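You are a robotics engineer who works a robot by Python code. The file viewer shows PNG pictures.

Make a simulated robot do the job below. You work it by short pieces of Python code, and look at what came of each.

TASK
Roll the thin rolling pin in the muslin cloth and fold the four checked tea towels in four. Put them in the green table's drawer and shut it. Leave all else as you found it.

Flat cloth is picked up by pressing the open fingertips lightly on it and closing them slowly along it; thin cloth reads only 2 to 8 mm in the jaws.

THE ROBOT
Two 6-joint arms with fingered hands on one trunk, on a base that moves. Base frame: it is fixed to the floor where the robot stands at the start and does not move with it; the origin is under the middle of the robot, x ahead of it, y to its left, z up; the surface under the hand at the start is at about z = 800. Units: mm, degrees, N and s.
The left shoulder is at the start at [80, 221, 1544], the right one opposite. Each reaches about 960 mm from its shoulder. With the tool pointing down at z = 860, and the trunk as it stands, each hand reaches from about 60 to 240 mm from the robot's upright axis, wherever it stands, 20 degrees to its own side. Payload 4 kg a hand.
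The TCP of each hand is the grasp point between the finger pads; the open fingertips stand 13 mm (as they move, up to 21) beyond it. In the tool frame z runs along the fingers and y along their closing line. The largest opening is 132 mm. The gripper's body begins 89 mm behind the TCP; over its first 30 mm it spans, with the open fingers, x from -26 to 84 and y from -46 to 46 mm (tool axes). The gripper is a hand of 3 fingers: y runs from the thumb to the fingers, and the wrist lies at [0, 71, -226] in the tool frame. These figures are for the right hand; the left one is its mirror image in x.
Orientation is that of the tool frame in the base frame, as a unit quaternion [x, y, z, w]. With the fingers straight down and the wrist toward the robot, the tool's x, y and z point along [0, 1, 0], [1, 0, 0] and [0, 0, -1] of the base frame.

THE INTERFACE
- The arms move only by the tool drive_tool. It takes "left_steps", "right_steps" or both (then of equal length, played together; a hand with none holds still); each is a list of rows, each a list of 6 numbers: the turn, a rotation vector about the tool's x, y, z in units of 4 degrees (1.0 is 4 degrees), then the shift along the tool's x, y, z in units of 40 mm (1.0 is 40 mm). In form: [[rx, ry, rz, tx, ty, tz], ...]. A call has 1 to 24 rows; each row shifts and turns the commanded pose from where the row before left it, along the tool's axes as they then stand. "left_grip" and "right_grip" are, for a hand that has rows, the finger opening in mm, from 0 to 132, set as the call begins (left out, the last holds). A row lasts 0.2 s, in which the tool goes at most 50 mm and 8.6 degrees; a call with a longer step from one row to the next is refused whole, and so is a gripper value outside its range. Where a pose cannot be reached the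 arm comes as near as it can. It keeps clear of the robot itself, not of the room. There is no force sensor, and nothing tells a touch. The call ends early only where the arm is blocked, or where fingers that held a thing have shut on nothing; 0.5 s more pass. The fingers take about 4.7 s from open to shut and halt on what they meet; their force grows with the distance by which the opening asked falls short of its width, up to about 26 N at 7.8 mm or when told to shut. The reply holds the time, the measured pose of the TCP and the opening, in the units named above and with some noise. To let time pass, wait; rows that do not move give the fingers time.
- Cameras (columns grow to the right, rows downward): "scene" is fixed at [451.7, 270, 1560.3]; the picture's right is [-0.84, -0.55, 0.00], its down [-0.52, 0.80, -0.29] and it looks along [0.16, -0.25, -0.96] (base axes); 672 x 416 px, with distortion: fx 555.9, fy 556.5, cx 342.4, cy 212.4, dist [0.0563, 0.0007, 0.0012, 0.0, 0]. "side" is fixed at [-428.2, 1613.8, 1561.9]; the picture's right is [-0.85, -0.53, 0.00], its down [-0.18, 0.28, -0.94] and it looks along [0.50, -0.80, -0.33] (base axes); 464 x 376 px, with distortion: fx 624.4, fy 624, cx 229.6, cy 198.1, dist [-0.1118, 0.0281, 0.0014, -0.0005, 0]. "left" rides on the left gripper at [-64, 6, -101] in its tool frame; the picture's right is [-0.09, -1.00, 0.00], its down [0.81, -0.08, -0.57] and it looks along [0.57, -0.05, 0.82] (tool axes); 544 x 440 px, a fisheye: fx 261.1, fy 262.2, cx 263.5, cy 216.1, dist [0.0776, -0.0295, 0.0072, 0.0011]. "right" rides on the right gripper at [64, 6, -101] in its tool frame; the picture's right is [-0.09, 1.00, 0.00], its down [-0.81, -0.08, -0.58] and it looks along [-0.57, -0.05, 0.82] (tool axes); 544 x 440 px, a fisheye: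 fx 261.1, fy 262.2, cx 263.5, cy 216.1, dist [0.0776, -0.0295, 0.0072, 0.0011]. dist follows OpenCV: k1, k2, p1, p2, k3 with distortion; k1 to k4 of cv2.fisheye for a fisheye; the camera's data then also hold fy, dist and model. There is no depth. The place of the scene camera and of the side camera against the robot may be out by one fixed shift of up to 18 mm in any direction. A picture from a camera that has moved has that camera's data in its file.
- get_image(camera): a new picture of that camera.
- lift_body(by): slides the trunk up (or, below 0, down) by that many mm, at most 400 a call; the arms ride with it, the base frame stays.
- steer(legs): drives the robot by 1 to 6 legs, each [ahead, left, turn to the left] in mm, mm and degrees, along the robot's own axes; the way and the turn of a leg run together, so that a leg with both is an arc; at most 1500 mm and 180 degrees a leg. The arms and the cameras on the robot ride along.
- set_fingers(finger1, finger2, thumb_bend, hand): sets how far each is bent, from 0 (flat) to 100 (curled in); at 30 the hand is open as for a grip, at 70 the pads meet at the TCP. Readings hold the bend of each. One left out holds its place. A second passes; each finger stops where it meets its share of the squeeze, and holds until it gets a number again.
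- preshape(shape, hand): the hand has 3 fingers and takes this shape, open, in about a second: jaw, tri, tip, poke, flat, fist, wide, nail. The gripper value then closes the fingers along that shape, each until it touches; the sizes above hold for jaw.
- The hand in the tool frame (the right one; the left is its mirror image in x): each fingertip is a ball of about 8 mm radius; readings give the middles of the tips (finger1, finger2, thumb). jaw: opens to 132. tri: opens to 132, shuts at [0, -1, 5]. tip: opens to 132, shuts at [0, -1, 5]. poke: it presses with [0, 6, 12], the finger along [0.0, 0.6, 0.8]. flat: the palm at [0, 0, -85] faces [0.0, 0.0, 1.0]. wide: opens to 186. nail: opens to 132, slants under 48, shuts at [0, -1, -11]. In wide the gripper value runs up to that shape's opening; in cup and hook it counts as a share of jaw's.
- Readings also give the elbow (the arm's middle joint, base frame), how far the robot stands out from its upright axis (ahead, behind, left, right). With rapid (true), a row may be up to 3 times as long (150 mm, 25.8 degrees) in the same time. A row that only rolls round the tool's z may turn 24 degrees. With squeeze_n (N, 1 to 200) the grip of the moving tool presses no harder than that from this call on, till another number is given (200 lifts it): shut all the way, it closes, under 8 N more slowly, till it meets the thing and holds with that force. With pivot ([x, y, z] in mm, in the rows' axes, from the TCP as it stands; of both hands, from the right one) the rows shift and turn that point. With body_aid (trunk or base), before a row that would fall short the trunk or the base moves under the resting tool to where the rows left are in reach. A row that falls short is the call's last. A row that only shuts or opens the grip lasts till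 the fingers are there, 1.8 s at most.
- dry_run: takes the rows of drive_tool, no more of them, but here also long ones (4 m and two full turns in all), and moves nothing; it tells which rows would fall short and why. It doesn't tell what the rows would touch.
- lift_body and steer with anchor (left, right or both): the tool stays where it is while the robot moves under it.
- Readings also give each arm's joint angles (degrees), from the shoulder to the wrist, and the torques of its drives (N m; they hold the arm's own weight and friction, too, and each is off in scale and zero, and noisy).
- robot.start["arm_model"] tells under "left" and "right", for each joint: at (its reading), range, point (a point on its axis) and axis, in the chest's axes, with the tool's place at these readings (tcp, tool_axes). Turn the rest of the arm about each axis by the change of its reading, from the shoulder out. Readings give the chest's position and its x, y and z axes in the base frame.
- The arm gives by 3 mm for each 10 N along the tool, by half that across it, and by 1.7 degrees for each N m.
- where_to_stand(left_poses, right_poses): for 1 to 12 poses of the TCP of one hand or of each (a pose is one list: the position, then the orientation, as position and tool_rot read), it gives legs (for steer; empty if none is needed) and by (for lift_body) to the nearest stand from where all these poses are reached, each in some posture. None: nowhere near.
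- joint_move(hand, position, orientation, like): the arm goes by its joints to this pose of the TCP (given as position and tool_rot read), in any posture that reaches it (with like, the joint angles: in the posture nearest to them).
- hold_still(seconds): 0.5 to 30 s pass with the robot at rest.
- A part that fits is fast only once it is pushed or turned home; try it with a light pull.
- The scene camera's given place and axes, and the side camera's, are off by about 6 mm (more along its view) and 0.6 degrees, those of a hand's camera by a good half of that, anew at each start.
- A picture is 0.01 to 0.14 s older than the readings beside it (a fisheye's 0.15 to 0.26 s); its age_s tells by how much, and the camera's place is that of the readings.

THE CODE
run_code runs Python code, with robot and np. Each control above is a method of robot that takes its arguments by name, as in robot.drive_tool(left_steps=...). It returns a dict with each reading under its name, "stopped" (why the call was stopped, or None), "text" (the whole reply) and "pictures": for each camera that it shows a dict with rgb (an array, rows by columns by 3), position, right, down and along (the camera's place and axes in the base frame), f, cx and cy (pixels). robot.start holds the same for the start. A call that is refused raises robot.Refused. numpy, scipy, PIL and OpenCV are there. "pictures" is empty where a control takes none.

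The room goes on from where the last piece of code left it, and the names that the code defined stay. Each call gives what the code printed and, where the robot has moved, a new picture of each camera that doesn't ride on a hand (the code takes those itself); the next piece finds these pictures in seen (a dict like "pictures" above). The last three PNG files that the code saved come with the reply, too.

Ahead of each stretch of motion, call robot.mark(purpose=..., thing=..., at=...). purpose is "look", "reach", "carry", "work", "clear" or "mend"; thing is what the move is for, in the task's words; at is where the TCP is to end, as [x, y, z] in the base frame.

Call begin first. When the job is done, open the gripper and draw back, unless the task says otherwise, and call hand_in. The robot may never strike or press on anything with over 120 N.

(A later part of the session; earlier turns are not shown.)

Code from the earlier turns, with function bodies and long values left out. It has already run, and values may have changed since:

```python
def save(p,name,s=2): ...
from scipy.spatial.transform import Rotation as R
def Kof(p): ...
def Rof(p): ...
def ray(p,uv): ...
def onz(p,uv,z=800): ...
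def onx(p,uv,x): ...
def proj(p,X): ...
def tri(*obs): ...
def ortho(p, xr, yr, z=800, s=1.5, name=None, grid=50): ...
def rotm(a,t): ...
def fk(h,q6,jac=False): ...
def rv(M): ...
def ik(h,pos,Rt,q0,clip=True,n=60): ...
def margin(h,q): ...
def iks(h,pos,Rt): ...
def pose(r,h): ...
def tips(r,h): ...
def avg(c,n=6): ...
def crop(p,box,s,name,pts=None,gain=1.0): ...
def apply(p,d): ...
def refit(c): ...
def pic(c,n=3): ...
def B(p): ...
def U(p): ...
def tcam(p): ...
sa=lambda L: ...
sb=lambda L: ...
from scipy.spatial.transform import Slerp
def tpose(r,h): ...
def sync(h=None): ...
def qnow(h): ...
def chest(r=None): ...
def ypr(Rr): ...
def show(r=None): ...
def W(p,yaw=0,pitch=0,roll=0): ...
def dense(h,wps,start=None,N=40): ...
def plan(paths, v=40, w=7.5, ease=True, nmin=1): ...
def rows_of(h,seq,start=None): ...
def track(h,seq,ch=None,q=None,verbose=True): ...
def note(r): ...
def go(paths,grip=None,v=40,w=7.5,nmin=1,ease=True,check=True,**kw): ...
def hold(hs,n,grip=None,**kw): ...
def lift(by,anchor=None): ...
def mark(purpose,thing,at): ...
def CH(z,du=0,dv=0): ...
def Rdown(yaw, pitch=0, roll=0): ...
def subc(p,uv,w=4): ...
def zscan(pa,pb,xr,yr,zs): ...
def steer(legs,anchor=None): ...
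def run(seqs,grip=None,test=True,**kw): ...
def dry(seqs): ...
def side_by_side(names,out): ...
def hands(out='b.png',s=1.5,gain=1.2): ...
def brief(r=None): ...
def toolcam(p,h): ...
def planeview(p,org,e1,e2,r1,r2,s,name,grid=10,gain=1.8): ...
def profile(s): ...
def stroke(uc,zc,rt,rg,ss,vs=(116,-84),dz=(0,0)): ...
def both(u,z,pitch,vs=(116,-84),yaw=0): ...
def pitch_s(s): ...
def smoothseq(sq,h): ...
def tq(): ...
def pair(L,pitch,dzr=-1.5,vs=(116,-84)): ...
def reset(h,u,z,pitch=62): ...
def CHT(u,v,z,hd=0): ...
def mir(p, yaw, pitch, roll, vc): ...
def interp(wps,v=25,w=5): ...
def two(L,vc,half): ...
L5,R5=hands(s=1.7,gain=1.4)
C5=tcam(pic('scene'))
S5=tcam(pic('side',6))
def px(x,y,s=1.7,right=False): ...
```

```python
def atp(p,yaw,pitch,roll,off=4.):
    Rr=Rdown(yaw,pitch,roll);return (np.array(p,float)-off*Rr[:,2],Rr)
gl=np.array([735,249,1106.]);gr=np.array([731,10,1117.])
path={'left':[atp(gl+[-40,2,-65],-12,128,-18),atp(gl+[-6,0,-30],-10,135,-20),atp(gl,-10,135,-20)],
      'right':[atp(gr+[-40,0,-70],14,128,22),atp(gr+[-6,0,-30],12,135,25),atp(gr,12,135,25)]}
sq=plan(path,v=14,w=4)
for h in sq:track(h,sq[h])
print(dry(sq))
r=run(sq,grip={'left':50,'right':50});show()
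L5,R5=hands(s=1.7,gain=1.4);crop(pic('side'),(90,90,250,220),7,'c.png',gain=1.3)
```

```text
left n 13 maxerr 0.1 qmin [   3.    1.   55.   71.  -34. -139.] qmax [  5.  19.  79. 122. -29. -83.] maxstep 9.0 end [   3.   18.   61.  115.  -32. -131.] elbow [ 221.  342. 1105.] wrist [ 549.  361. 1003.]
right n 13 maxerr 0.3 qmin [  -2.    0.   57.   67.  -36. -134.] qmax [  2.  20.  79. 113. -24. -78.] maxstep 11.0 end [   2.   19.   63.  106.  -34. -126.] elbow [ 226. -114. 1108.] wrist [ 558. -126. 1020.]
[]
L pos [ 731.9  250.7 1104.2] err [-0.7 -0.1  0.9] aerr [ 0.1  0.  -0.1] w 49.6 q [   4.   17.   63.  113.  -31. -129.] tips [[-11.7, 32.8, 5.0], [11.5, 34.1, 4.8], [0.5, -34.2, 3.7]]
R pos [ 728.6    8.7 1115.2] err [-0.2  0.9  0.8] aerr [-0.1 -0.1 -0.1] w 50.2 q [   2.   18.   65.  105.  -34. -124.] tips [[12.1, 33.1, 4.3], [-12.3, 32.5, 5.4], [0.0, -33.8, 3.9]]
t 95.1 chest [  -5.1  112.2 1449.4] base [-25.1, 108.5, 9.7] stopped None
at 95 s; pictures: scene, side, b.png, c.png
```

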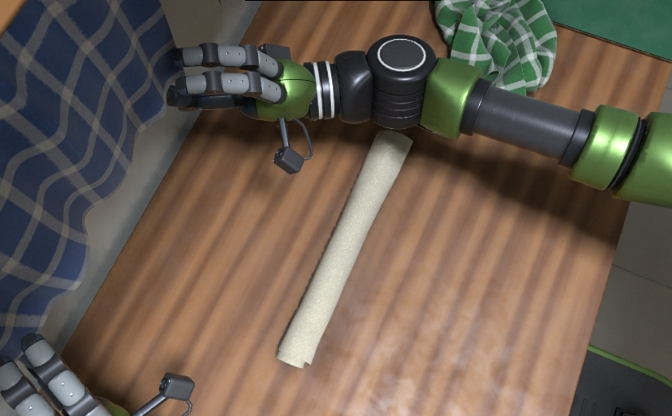

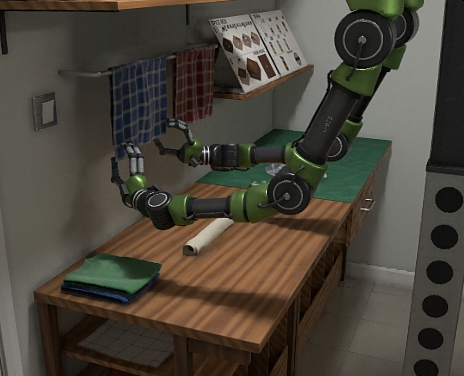

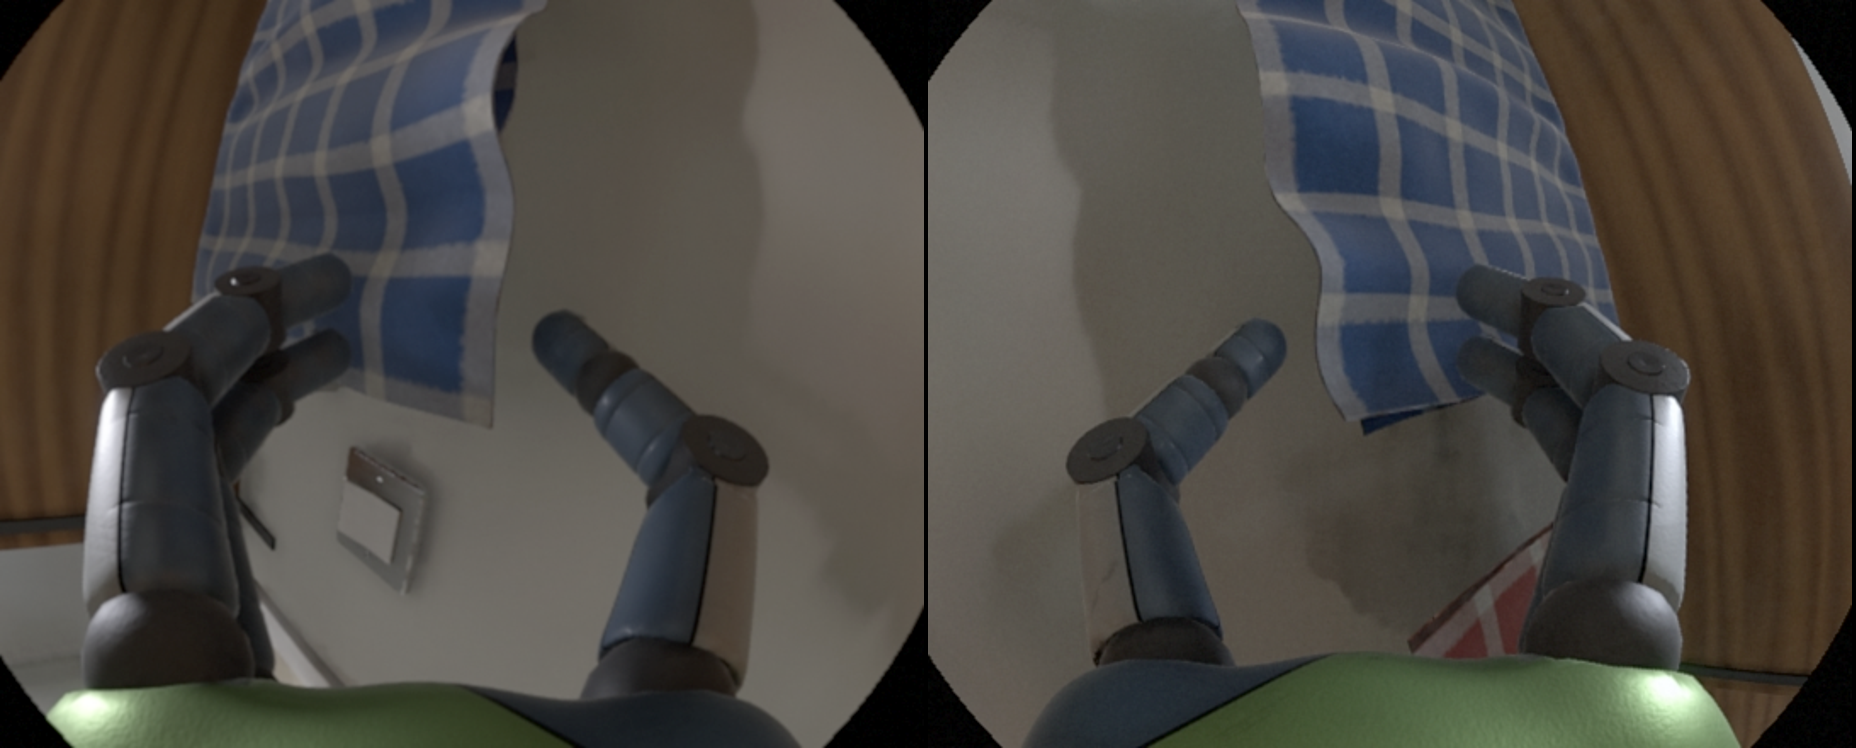

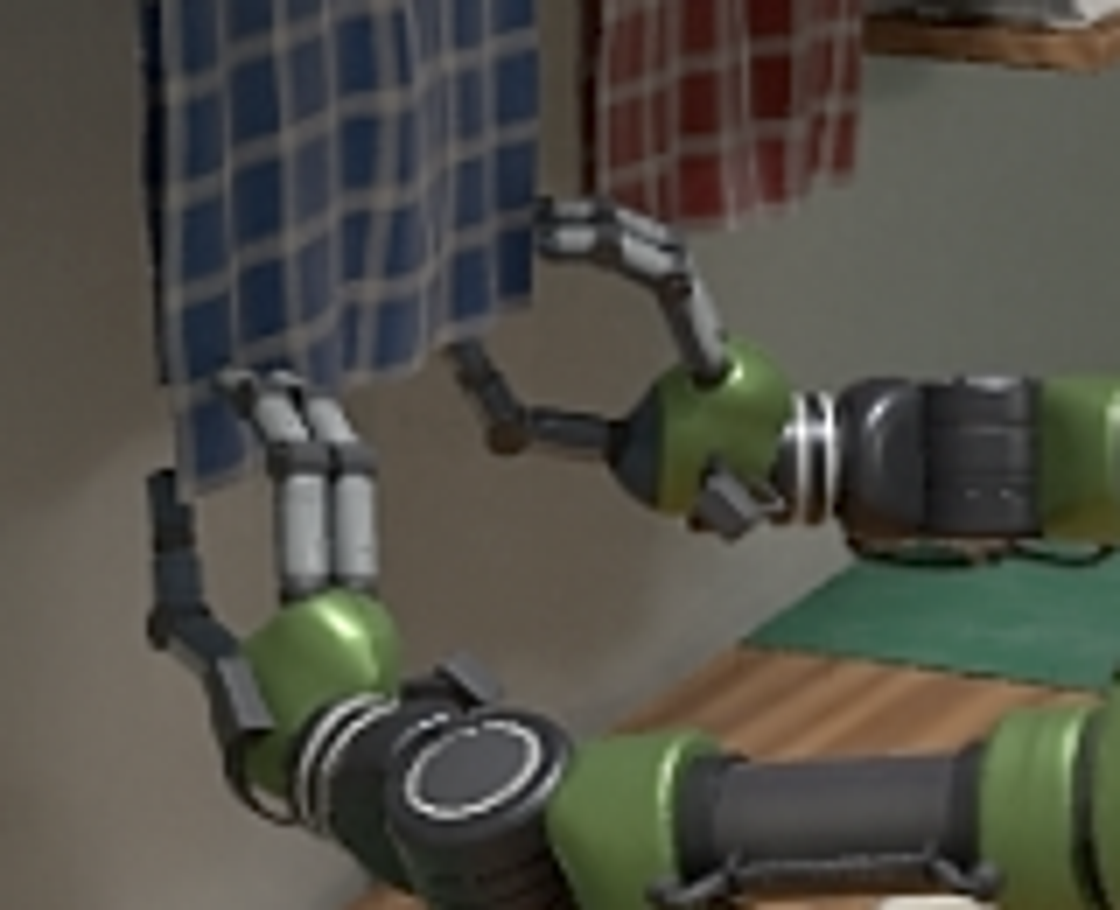

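```python
r=hold(['left','right'],1,grip={'left':0,'right':0});show()
hands('a.png',s=1.5,gain=1.4)
mark('carry','blue checked tea towel',(500,190,1300))
path={'left':[atp((690,255,1112),-10,128,-20)],'right':[atp((690,3,1118),11,128,23)]}
r=go(path,v=15,w=4);show()
hands(s=1.5,gain=1.4);crop(pic('side'),(90,60,250,200),6,'c.png',gain=1.3)
```

```text
L pos [ 732.1  251.4 1104.1] err [-0.6  0.6  0.8] aerr [ 0.1  0.  -0.1] w 0.0 q [   4.   17.   63.  113.  -32. -129.] tips [[-12.0, 4.4, 7.3], [12.2, 4.2, 5.0], [-0.1, -5.5, 4.7]]
R pos [ 728.6    8.7 1115.3] err [-0.2  0.9  0.9] aerr [-0.1 -0.1 -0.1] w 0.0 q [   2.   18.   65.  105.  -34. -124.] tips [[11.9, 4.7, 5.3], [-12.3, 3.1, 4.7], [0.3, -4.5, 4.5]]
t 98.0 chest [  -5.   112.2 1449.4] base [-25.1, 108.5, 9.7] stopped None
L pos [ 686.8  257.4 1110.4] err [-0.5  0.6  0.7] aerr [-0.2 -0.4 -0. ] w 0.0 q [   5.    7.   82.   86.  -30. -100.] tips [[-12.0, 4.4, 7.3], [12.2, 4.2, 5.0], [0.5, -6.0, 3.0]]
R pos [ 687.3    1.3 1116.7] err [-0.2  0.4  1. ] aerr [ 0.  -0.2  0. ] w 0.0 q [  2.   7.  83.  82. -31. -98.] tips [[11.9, 4.7, 5.3], [-12.3, 3.1, 4.7], [0.3, -4.5, 4.5]]
t 100.8 chest [  -5.5  112.3 1449.4] base [-25.1, 108.5, 9.7] stopped None
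at 101 s; pictures: scene, side, a.png, b.png, c.png
```

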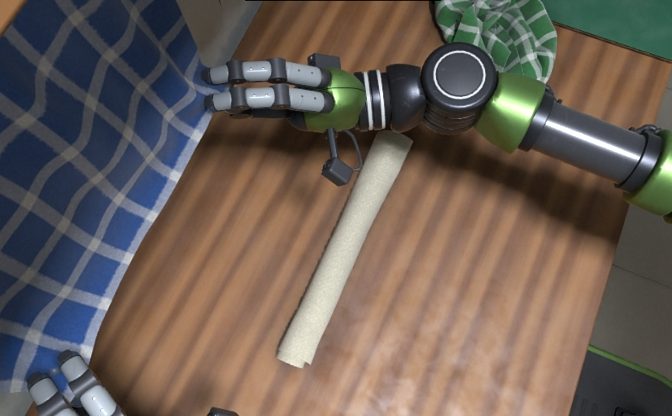

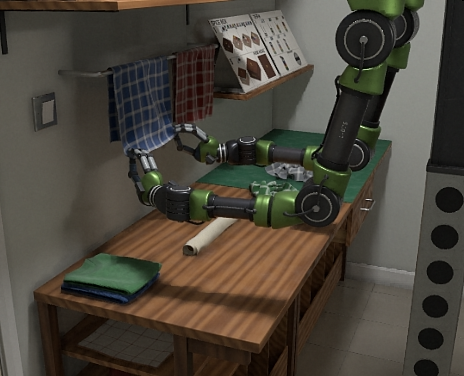

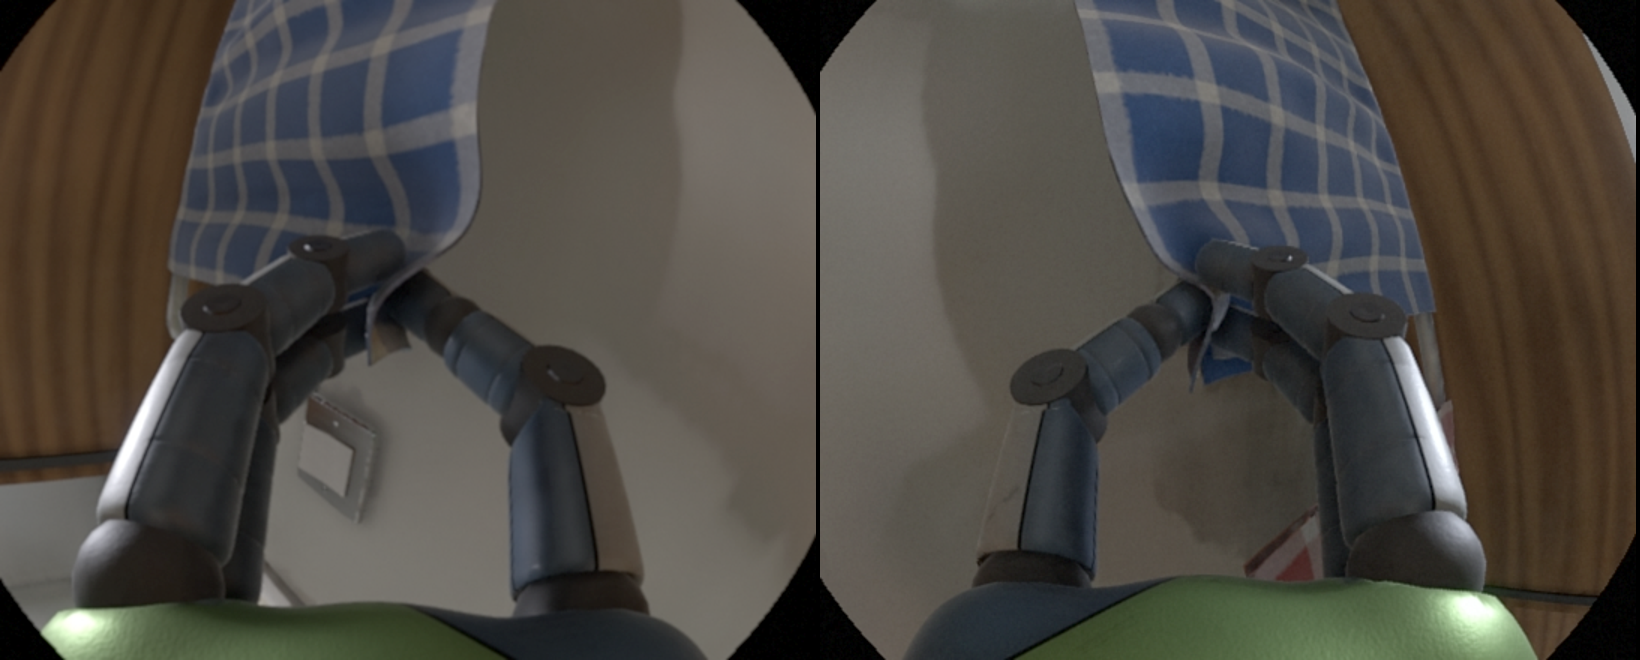

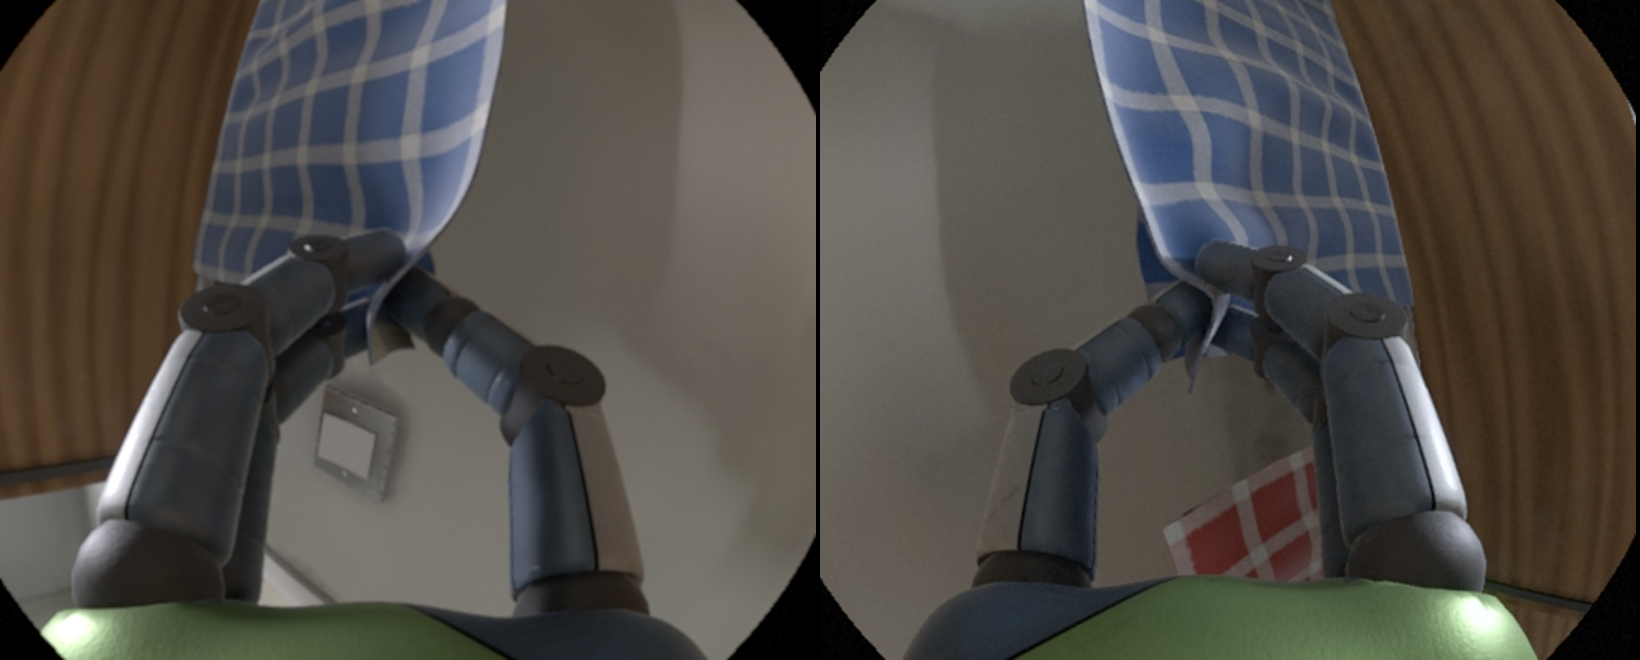

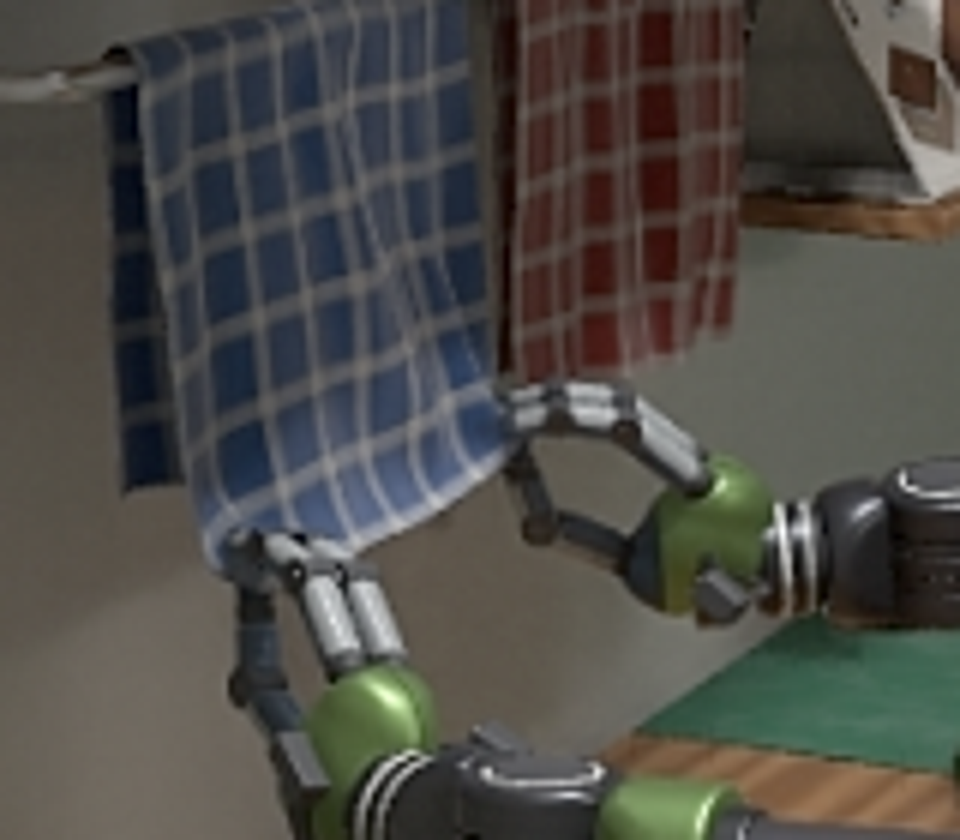

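```python
def tw(L,vc,half):
    return {'left':[atp((u,vc+half,z),-y,p,-ro) for u,z,y,p,ro in L],'right':[atp((u,vc-half,z),y,p,ro) for u,z,y,p,ro in L]}
path=tw([(600,1155,10,118,20),(535,1235,10,108,18),(500,1325,10,102,15)],129,129)
sq=plan(path,v=30,w=5)
for h in sq:track(h,sq[h])
r=run(sq);show()
crop(pic('side'),(60,0,340,290),2.5,'l.png',gain=1.3)
steer([[-225,-65,0]]);show()
crop(pic('side'),(120,0,400,290),2.5,'r.png',gain=1.3);side_by_side(['l.png','r.png'],'a.png');hands();
```

```text
left n 12 maxerr 68.1 qmin [  5. -14.  86.  26. -91. -92.] qmax [  8.   4. 147.  79. -31. -18.] maxstep 12.0 end [  6.  -6. 147.  26. -91. -18.] elbow [  71.  333. 1073.] wrist [ 312.  360. 1317.]
right n 12 maxerr 71.5 qmin [ -3. -14.  87.  18. -89. -91.] qmax [  2.   5. 147.  76. -31. -14.] maxstep 12.0 end [ -3.  -6. 147.  18. -89. -14.] elbow [  70. -109. 1073.] wrist [ 313.  -97. 1316.]
Traceback (most recent call last):
  File "code44", line 7, in <module>
    r=run(sq);show()
  File "code17", line 11, in run
    if bad:raise RuntimeError(str(bad))
           ^^^^^^^^^^^^^^^^^^^^^^^^^^^^
RuntimeError: [('left hand would fall short', 'row 10, 11, 12 (row 10: joint 3 at its end (1 is at the shoulder); short by 19.0 mm and 1.0 degrees; the last pose is in reach with the trunk moved by 100.0 mm; with body_aid the robot looks for a place from which the rows are in reach)'), ('right hand would fall short', 'row 10, 11, 12 (row 10: joint 3 at its end (1 is at the shoulder); short by 20.0 mm and 1.0 degrees; the last pose is in reach with the trunk moved by 100.0 mm; with body_aid the robot looks for a place from which the rows are in reach)')]
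at 101 s; pictures: scene, side
```

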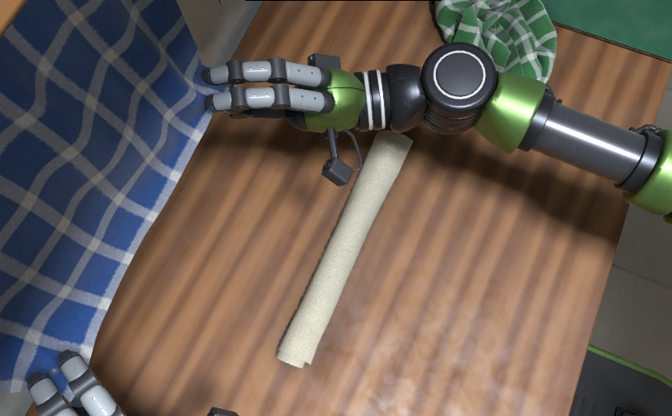

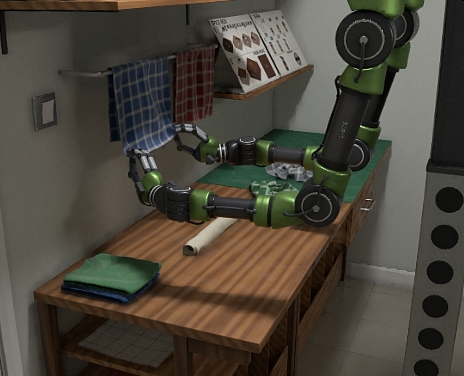

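```python
path=tw([(610,1155,10,120,20),(565,1230,10,111,18),(550,1315,10,105,15)],129,129)
sq=plan(path,v=30,w=5)
for h in sq:track(h,sq[h])
r=run(sq);show()
crop(pic('side'),(60,0,340,290),2.5,'l.png',gain=1.3)
steer([[-275,-65,0]]);show()
crop(pic('side'),(160,0,440,290),2.5,'r.png',gain=1.3);side_by_side(['l.png','r.png'],'a.png');hands();
```

```text
left n 11 maxerr 0.1 qmin [  5. -10.  86.  25. -82. -93.] qmax [  7.   4. 145.  80. -31. -21.] maxstep 11.0 end [  5.  -1. 145.  25. -82. -21.] elbow [  98.  336. 1074.] wrist [ 331.  357. 1326.]
right n 11 maxerr 0.1 qmin [ -2. -11.  86.  19. -81. -91.] qmax [  2.   5. 145.  77. -31. -16.] maxstep 12.0 end [ -2.  -2. 145.  19. -81. -16.] elbow [  97. -108. 1074.] wrist [ 331.  -99. 1326.]
L pos [ 545.2  260.2 1315. ] err [-1.3  0.5  1. ] aerr [-0.  -0.1 -0.3] w 0.0 q [  6.  -2. 146.  26. -83. -21.] tips [[-12.0, 4.4, 7.3], [12.2, 4.2, 5.0], [0.5, -5.3, 4.4]]
R pos [ 545.3   -1.3 1314.5] err [-1.2  0.3  0.5] aerr [ 0.  -0.1 -0. ] w 0.0 q [ -2.  -2. 146.  19. -81. -16.] tips [[12.2, 3.6, 5.9], [-12.3, 3.1, 4.7], [0.6, -3.8, 2.6]]
t 104.1 chest [  -6.9  112.2 1449.4] base [-25.1, 108.5, 9.7] stopped None
L pos [ 270.   197.3 1314.7] err [0. 0. 0.] aerr [0. 0. 0.] w 0.0 q [  6.  -2. 146.  26. -83. -21.] tips [[-12.0, 4.4, 7.3], [12.2, 4.2, 5.0], [0.5, -5.3, 4.4]]
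R pos [ 271.   -64.6 1314. ] err [0. 0. 0.] aerr [0. 0. 0.] w 0.0 q [ -2.  -2. 146.  19. -81. -16.] tips [[12.2, 3.6, 5.9], [-12.3, 3.1, 4.7], [0.6, -3.8, 2.6]]
t 108.7 chest [-282.1   47.3 1449.4] base [-288.7, -3.0, 10.2] stopped None
at 113 s; pictures: scene, side, a.png, b.png
```

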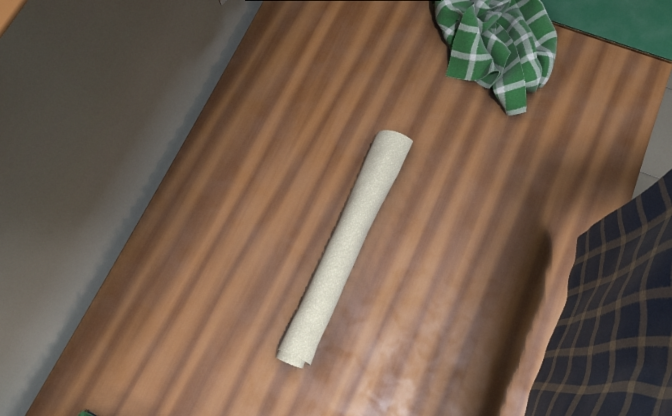

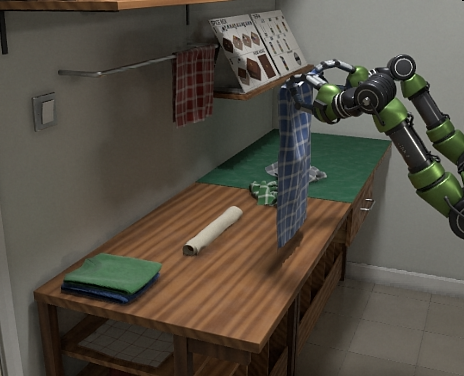

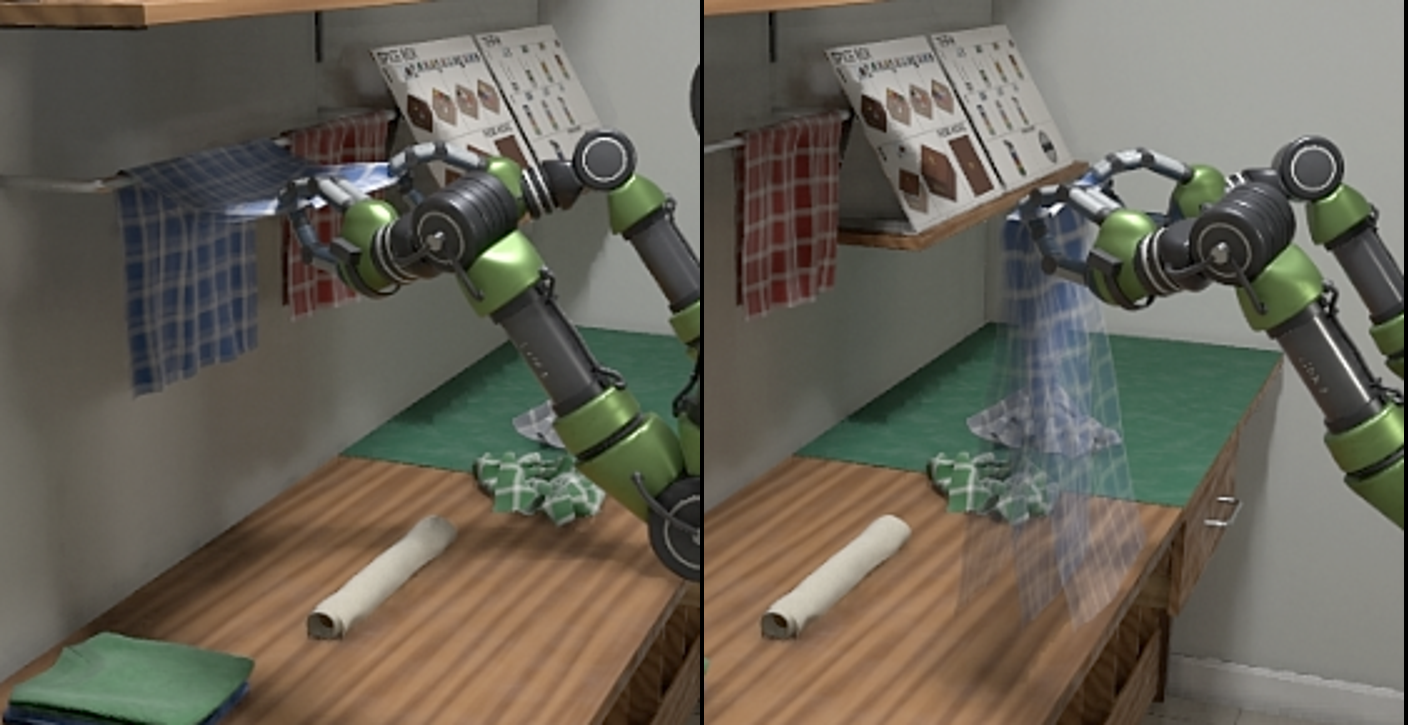

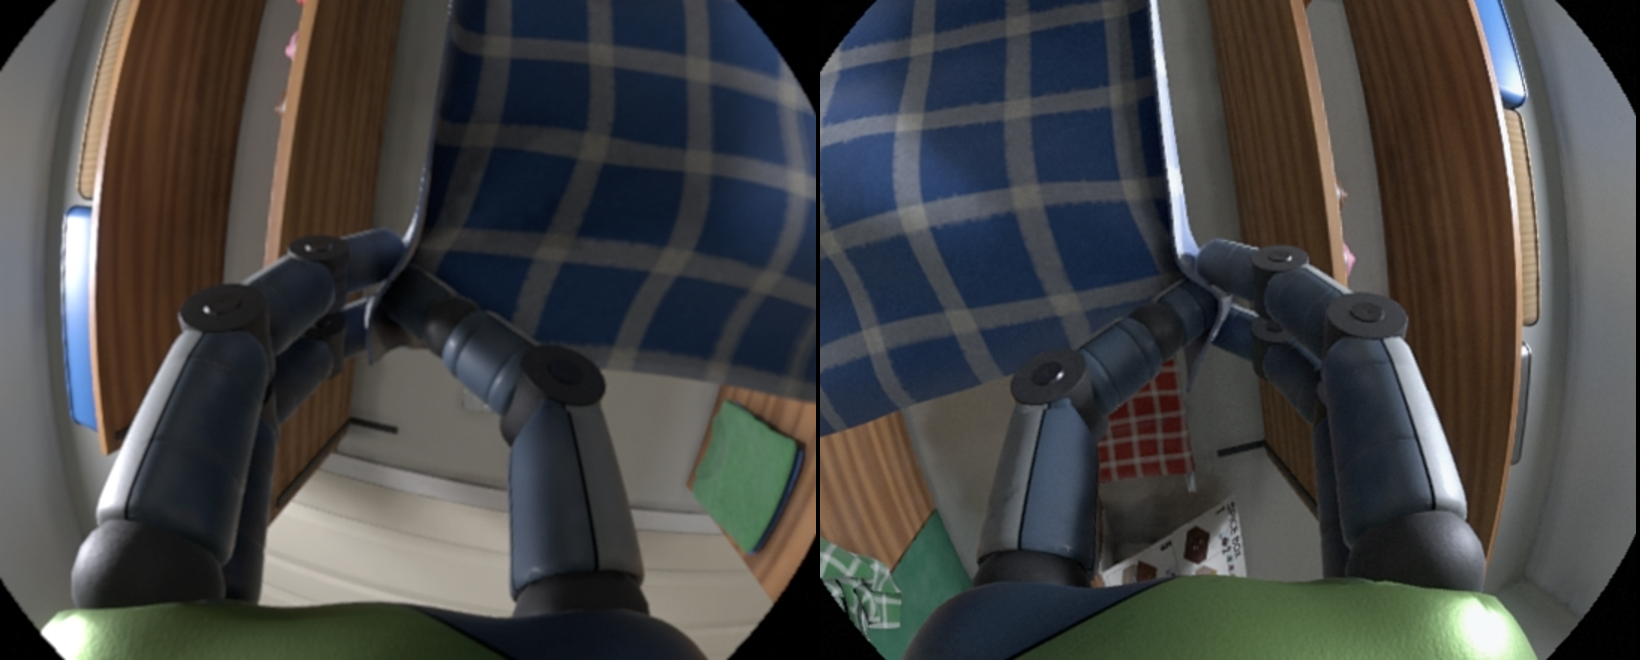

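```python
S6=tcam(pic('side',2));C6=tcam(pic('scene',1))
crop(S6,(240,50,360,270),5,'l.png',gain=1.3);crop(C6,(480,140,672,416),4,'r.png',gain=1.5);side_by_side(['l.png','r.png'],'a.png')
print(robot.get_image(camera='side')['text'][:200])
```

```text
taken
at 113 s; pictures: a.png
```

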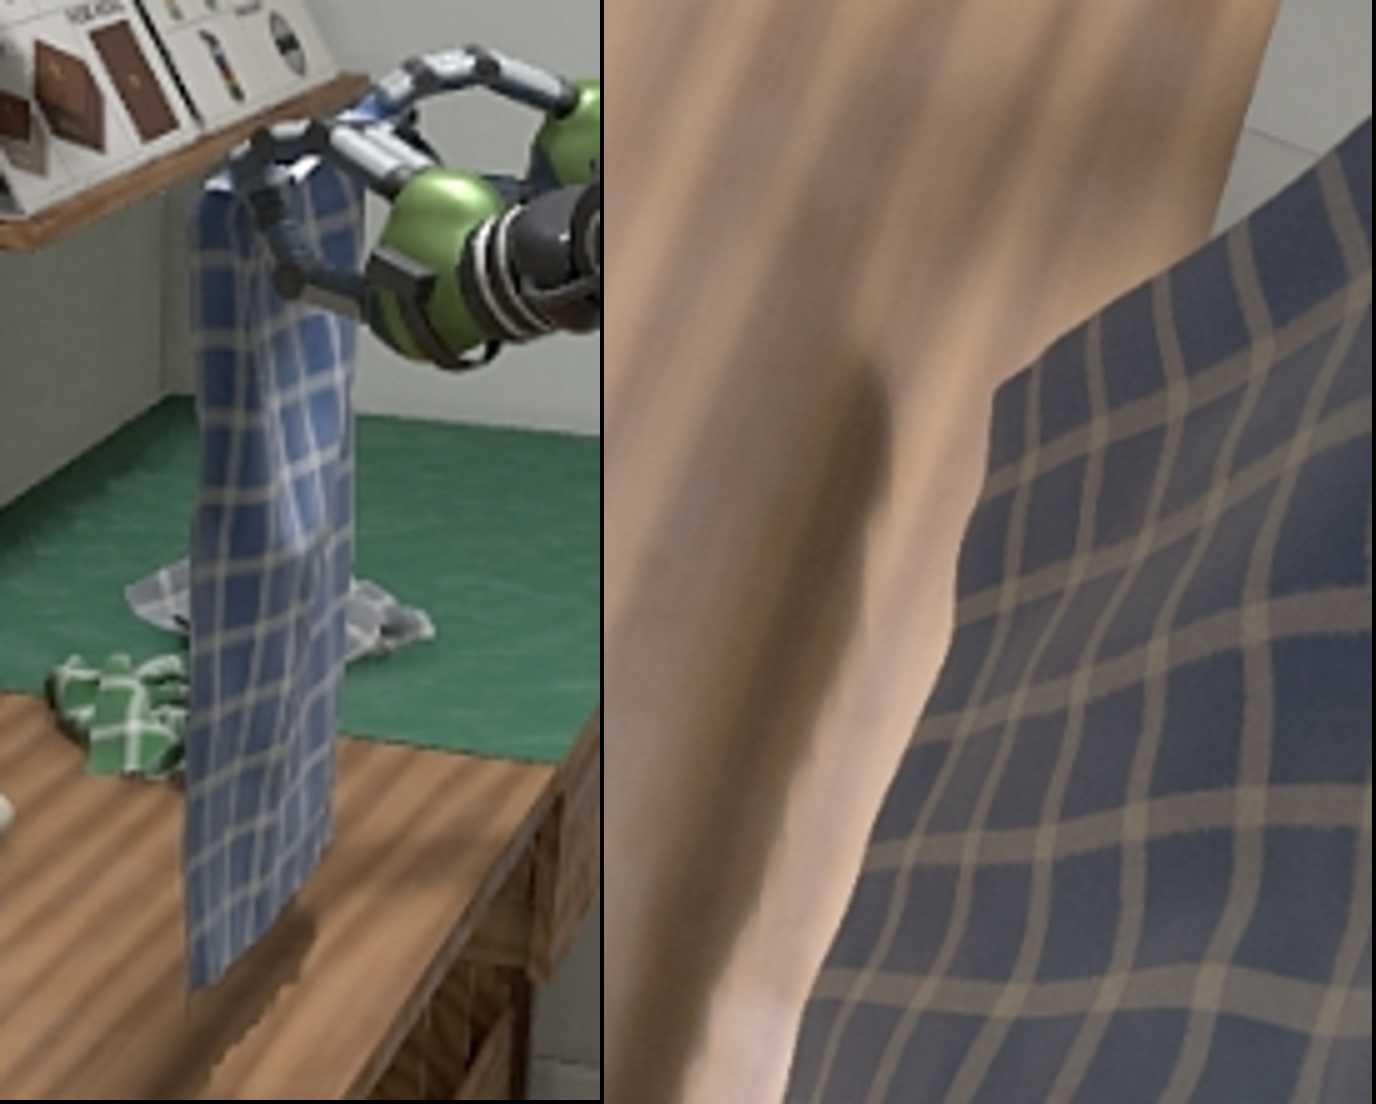

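```python
print(tri((S6,(306.1,217.1)),(C6,(577.8,236.3))))
def ony(p,uv,y):
    d=ray(p,uv); o=np.array(p['position'],float)
    return o+d*((y-o[1])/d[:,1:2])
print(ony(S6,[(277.9,247.9)],212),ony(S6,[(306.1,217.1)],-80))
# stripes along the left edge
pts=np.array([[203,190],[193,258],[194,335],[197,410],[200,497],[193,575],[190,645],[189,715],[187,788],[186,868],[188,935],[192,992]])/5+[239.6,49.6]
print(ony(S6,pts,214))
```

```text
(array([ 292.3, -105.3,  857.3]), [3.1, 3.1])
[[286.7 212.  883.7]] [[288.8 -80.  865.7]]
[[ 294.5  214.  1307.7]
 [ 298.5  214.  1273.9]
 [ 296.7  214.  1235.7]
 [ 294.   214.  1198.1]
 [ 290.9  214.  1153.8]
 [ 293.2  214.  1112.9]
 [ 293.5  214.  1075.7]
 [ 292.8  214.  1038.2]
 [ 292.5  214.   998.4]
 [ 291.5  214.   954. ]
 [ 289.1  214.   916.5]
 [ 285.8  214.   884.4]]
at 113 s; pictures: none, as the robot has not moved
```

```python
mark('work','blue checked tea towel',(470,195,1035))
path=tw([(240,1270,8,102,13),(250,1243,8,100,12),(285,1218,7,97,11),(380,1128,4,88,7),(468,1040,2,78,4)],66,129)
sq=plan(path,v=20,w=4)
for h in sq:track(h,sq[h])
r=run(sq);show()
C6=tcam(pic('scene',2));ortho(C6,(200,620),(-200,300),803,2,'a.png',grid=20);S6=tcam(pic('side',3));crop(S6,(190,100,370,300),5,'c.png',gain=1.3);L6,R6=hands();
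```

```text
left n 21 maxerr 11.4 qmin [ -6. -13.  92.   1. -82. -21.] qmax [  5.  15. 147.  25. -68.   0.] maxstep 4.0 end [ -6.  15.  92.   1. -68.   0.] elbow [ -78.  254. 1096.] wrist [ 259.  218. 1157.]
right n 21 maxerr 12.0 qmin [-10. -13.  91.  -2. -80. -16.] qmax [ -3.  15. 147.  18. -68.   5.] maxstep 4.0 end [-10.  15.  91.  -2. -68.   5.] elbow [ -74. -149. 1098.] wrist [ 259.  -86. 1157.]
Traceback (most recent call last):
  File "code48", line 6, in <module>
    r=run(sq);show()
  File "code17", line 11, in run
    if bad:raise RuntimeError(str(bad))
           ^^^^^^^^^^^^^^^^^^^^^^^^^^^^
RuntimeError: [('left hand would fall short', 'row 2, 3 (row 2: joint 3 at its end (1 is at the shoulder); short by 17.0 mm and 1.0 degrees; another posture of the arm reaches the last pose; with body_aid the robot looks for a place from which the rows are in reach)'), ('right hand would fall short', 'row 2, 3 (row 2: joint 3 at its end (1 is at the shoulder); short by 19.0 mm and 2.0 degrees; another posture of the arm reaches the last pose; with body_aid the robot looks for a place from which the rows are in reach)')]
at 113 s; pictures: scene, side
```

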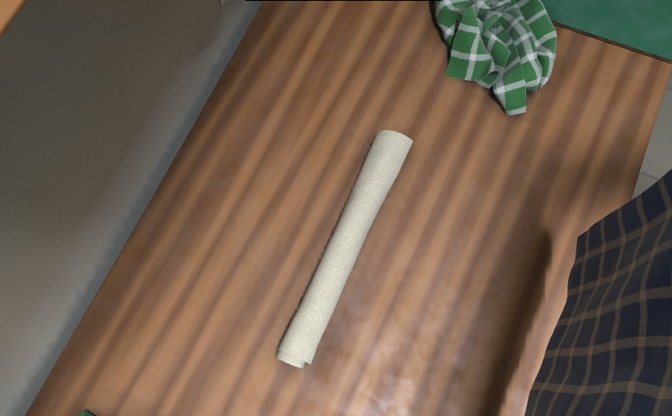

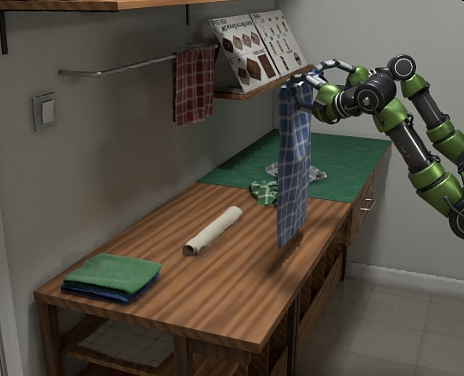

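```python
path=tw([(256,1275,8,105,14),(252,1246,8,103,12),(285,1218,7,98,11),(380,1128,4,88,7),(468,1040,2,78,4)],66,129)
sq=plan(path,v=20,w=4)
r=run(sq);show()
C6=tcam(pic('scene',2));ortho(C6,(200,620),(-200,300),803,2,'a.png',grid=20);S6=tcam(pic('side',3));crop(S6,(190,100,370,300),5,'c.png',gain=1.3);L6,R6=hands();
```

```text
L pos [ 463.2  195.1 1041.2] err [-0.9 -0.3  0.4] aerr [-0.1  0.2 -0.1] w 0.0 q [ -6.  14.  94.   1. -69.   0.] tips [[-12.0, 4.4, 7.3], [12.2, 4.2, 5.0], [0.5, -5.3, 4.4]]
R pos [ 463.9  -63.1 1041.6] err [-0.2  0.3  0.8] aerr [-0.   0.   0.1] w 0.0 q [-10.  14.  92.  -2. -69.   5.] tips [[12.2, 3.6, 5.9], [-12.3, 3.1, 4.7], [0.6, -3.8, 2.6]]
t 117.5 chest [-281.1   47.1 1449.4] base [-288.7, -3.0, 10.2] stopped None
at 119 s; pictures: scene, side, a.png, c.png, b.png
```

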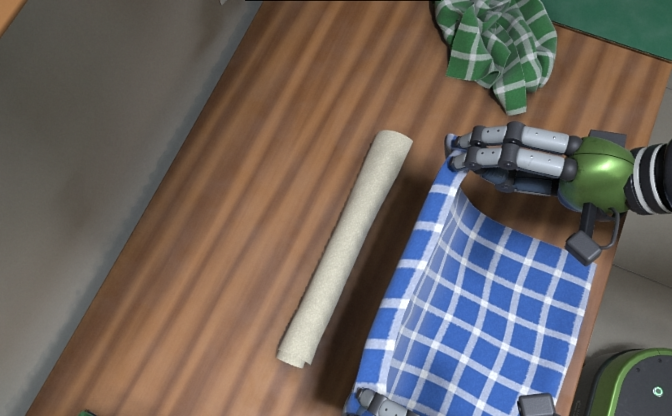

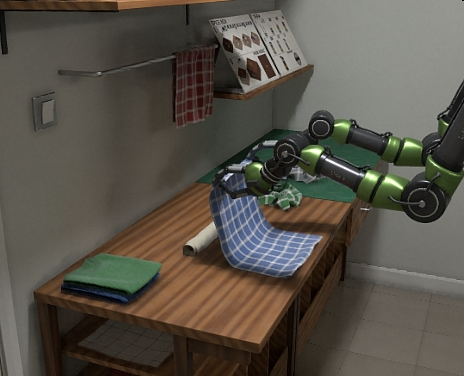

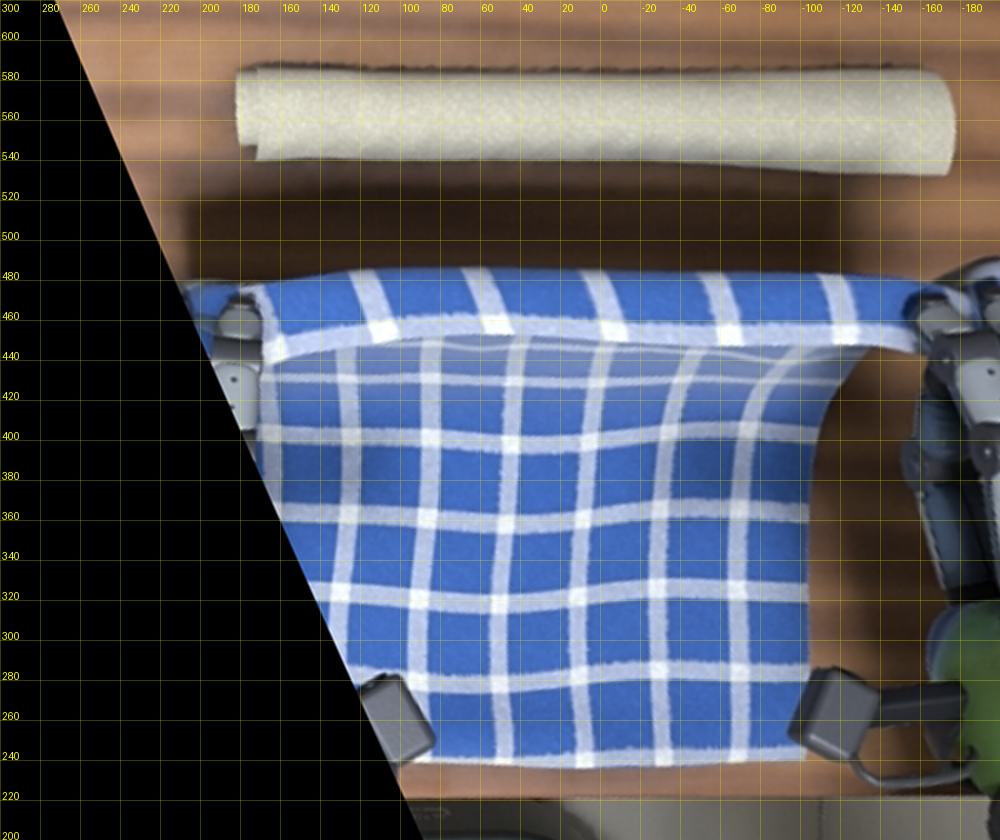

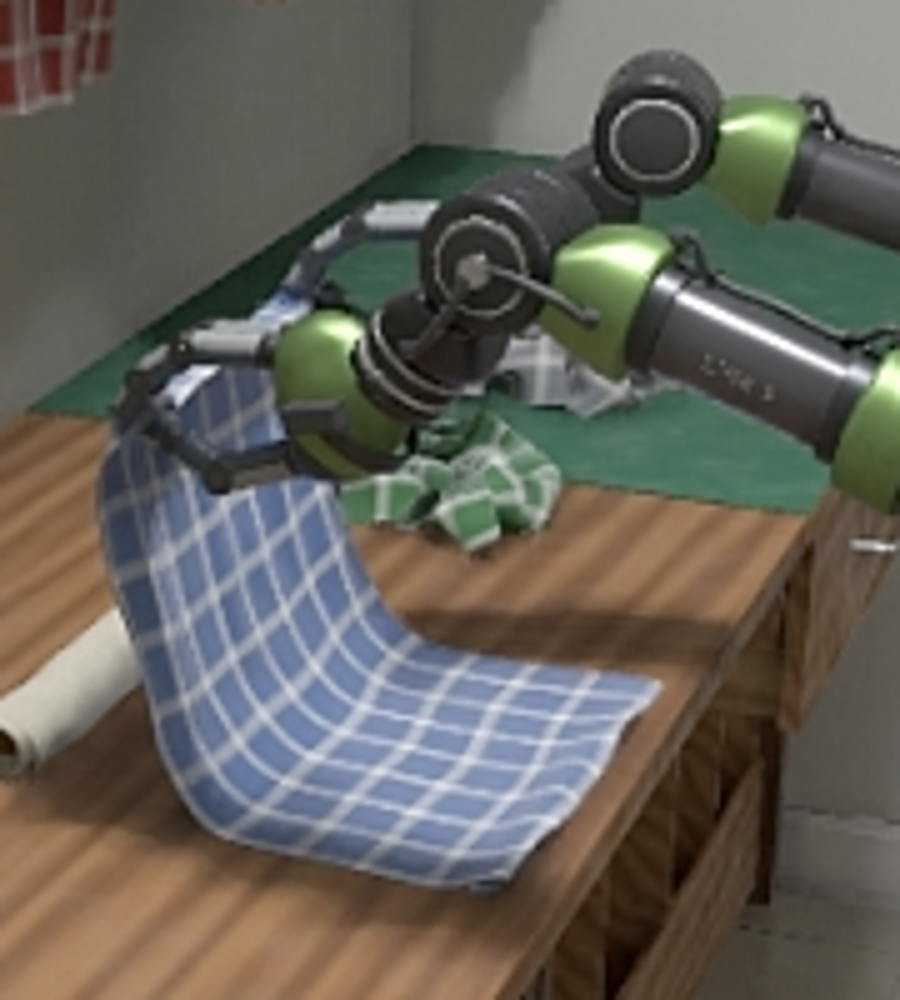

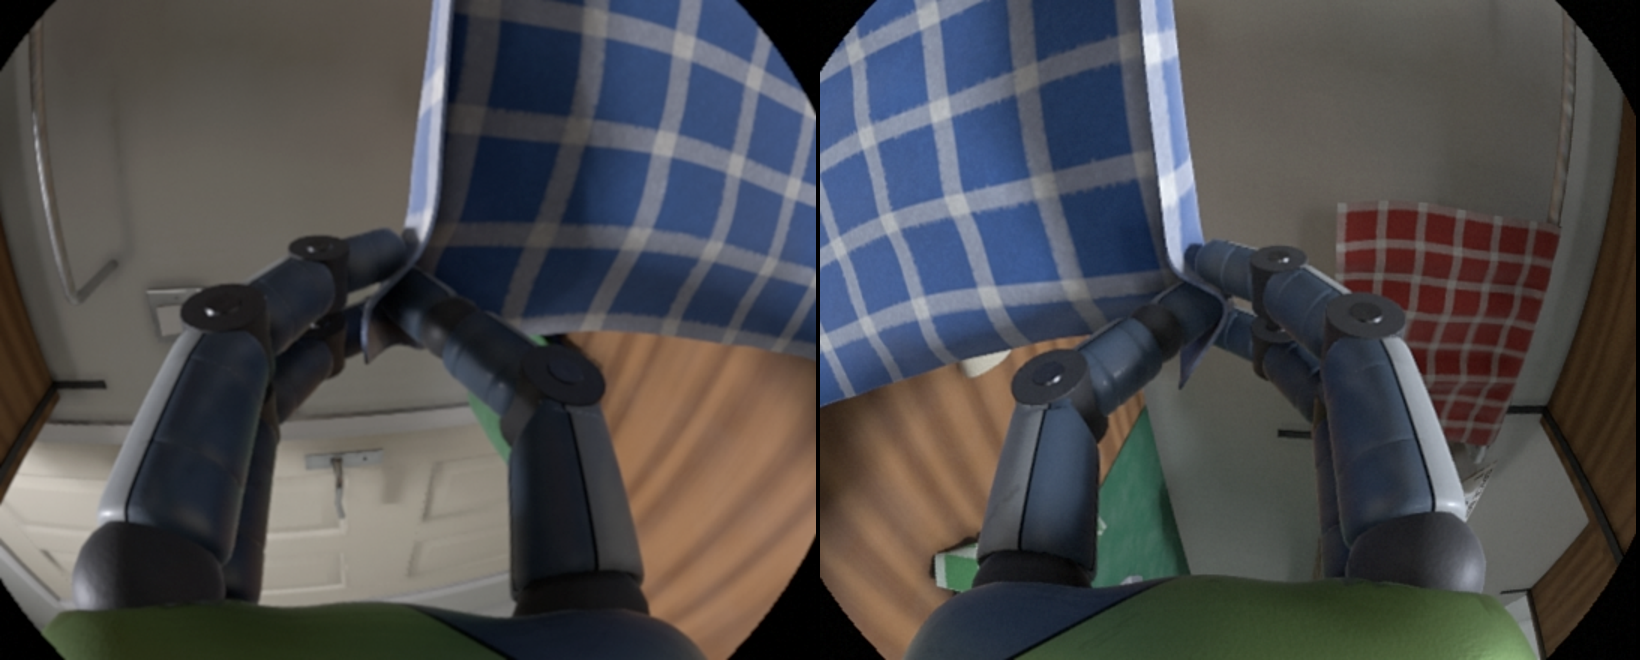

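```python
mark('work','blue checked tea towel',(260,187,826))
path=tw([(455,1008,1,72,2),(390,970,0,62,0),(315,905,0,52,0),(275,852,0,44,0),(264,834,0,41,0)],58,129)
sq=plan(path,v=20,w=4)
r=run(sq);show()
C6=tcam(pic('scene',2));ortho(C6,(200,620),(-200,300),806,2,'a.png',grid=20);S6=tcam(pic('side',3));crop(S6,(190,150,370,300),6,'c.png',gain=1.3);L6,R6=hands();
```

```text
L pos [259.9 185.9 837.4] err [-1.4 -1.1  0.4] aerr [ 0.1  0.  -0.2] w 0.0 q [-13.  -0.  94.  -0. -92.  12.] tips [[-12.0, 4.4, 7.3], [12.2, 4.2, 5.0], [0.5, -4.5, 3.6]]
R pos [260.9 -70.3 837.2] err [-0.4  0.7  0.2] aerr [-0.2 -0.1  0.1] w 0.0 q [-16.   0.  93.  -0. -92.  16.] tips [[12.2, 3.6, 5.9], [-12.3, 3.1, 4.7], [0.0, -3.0, 3.5]]
t 122.5 chest [-282.6   47.1 1449.5] base [-288.7, -3.0, 10.2] stopped None
at 123 s; pictures: scene, side, a.png, c.png, b.png
```

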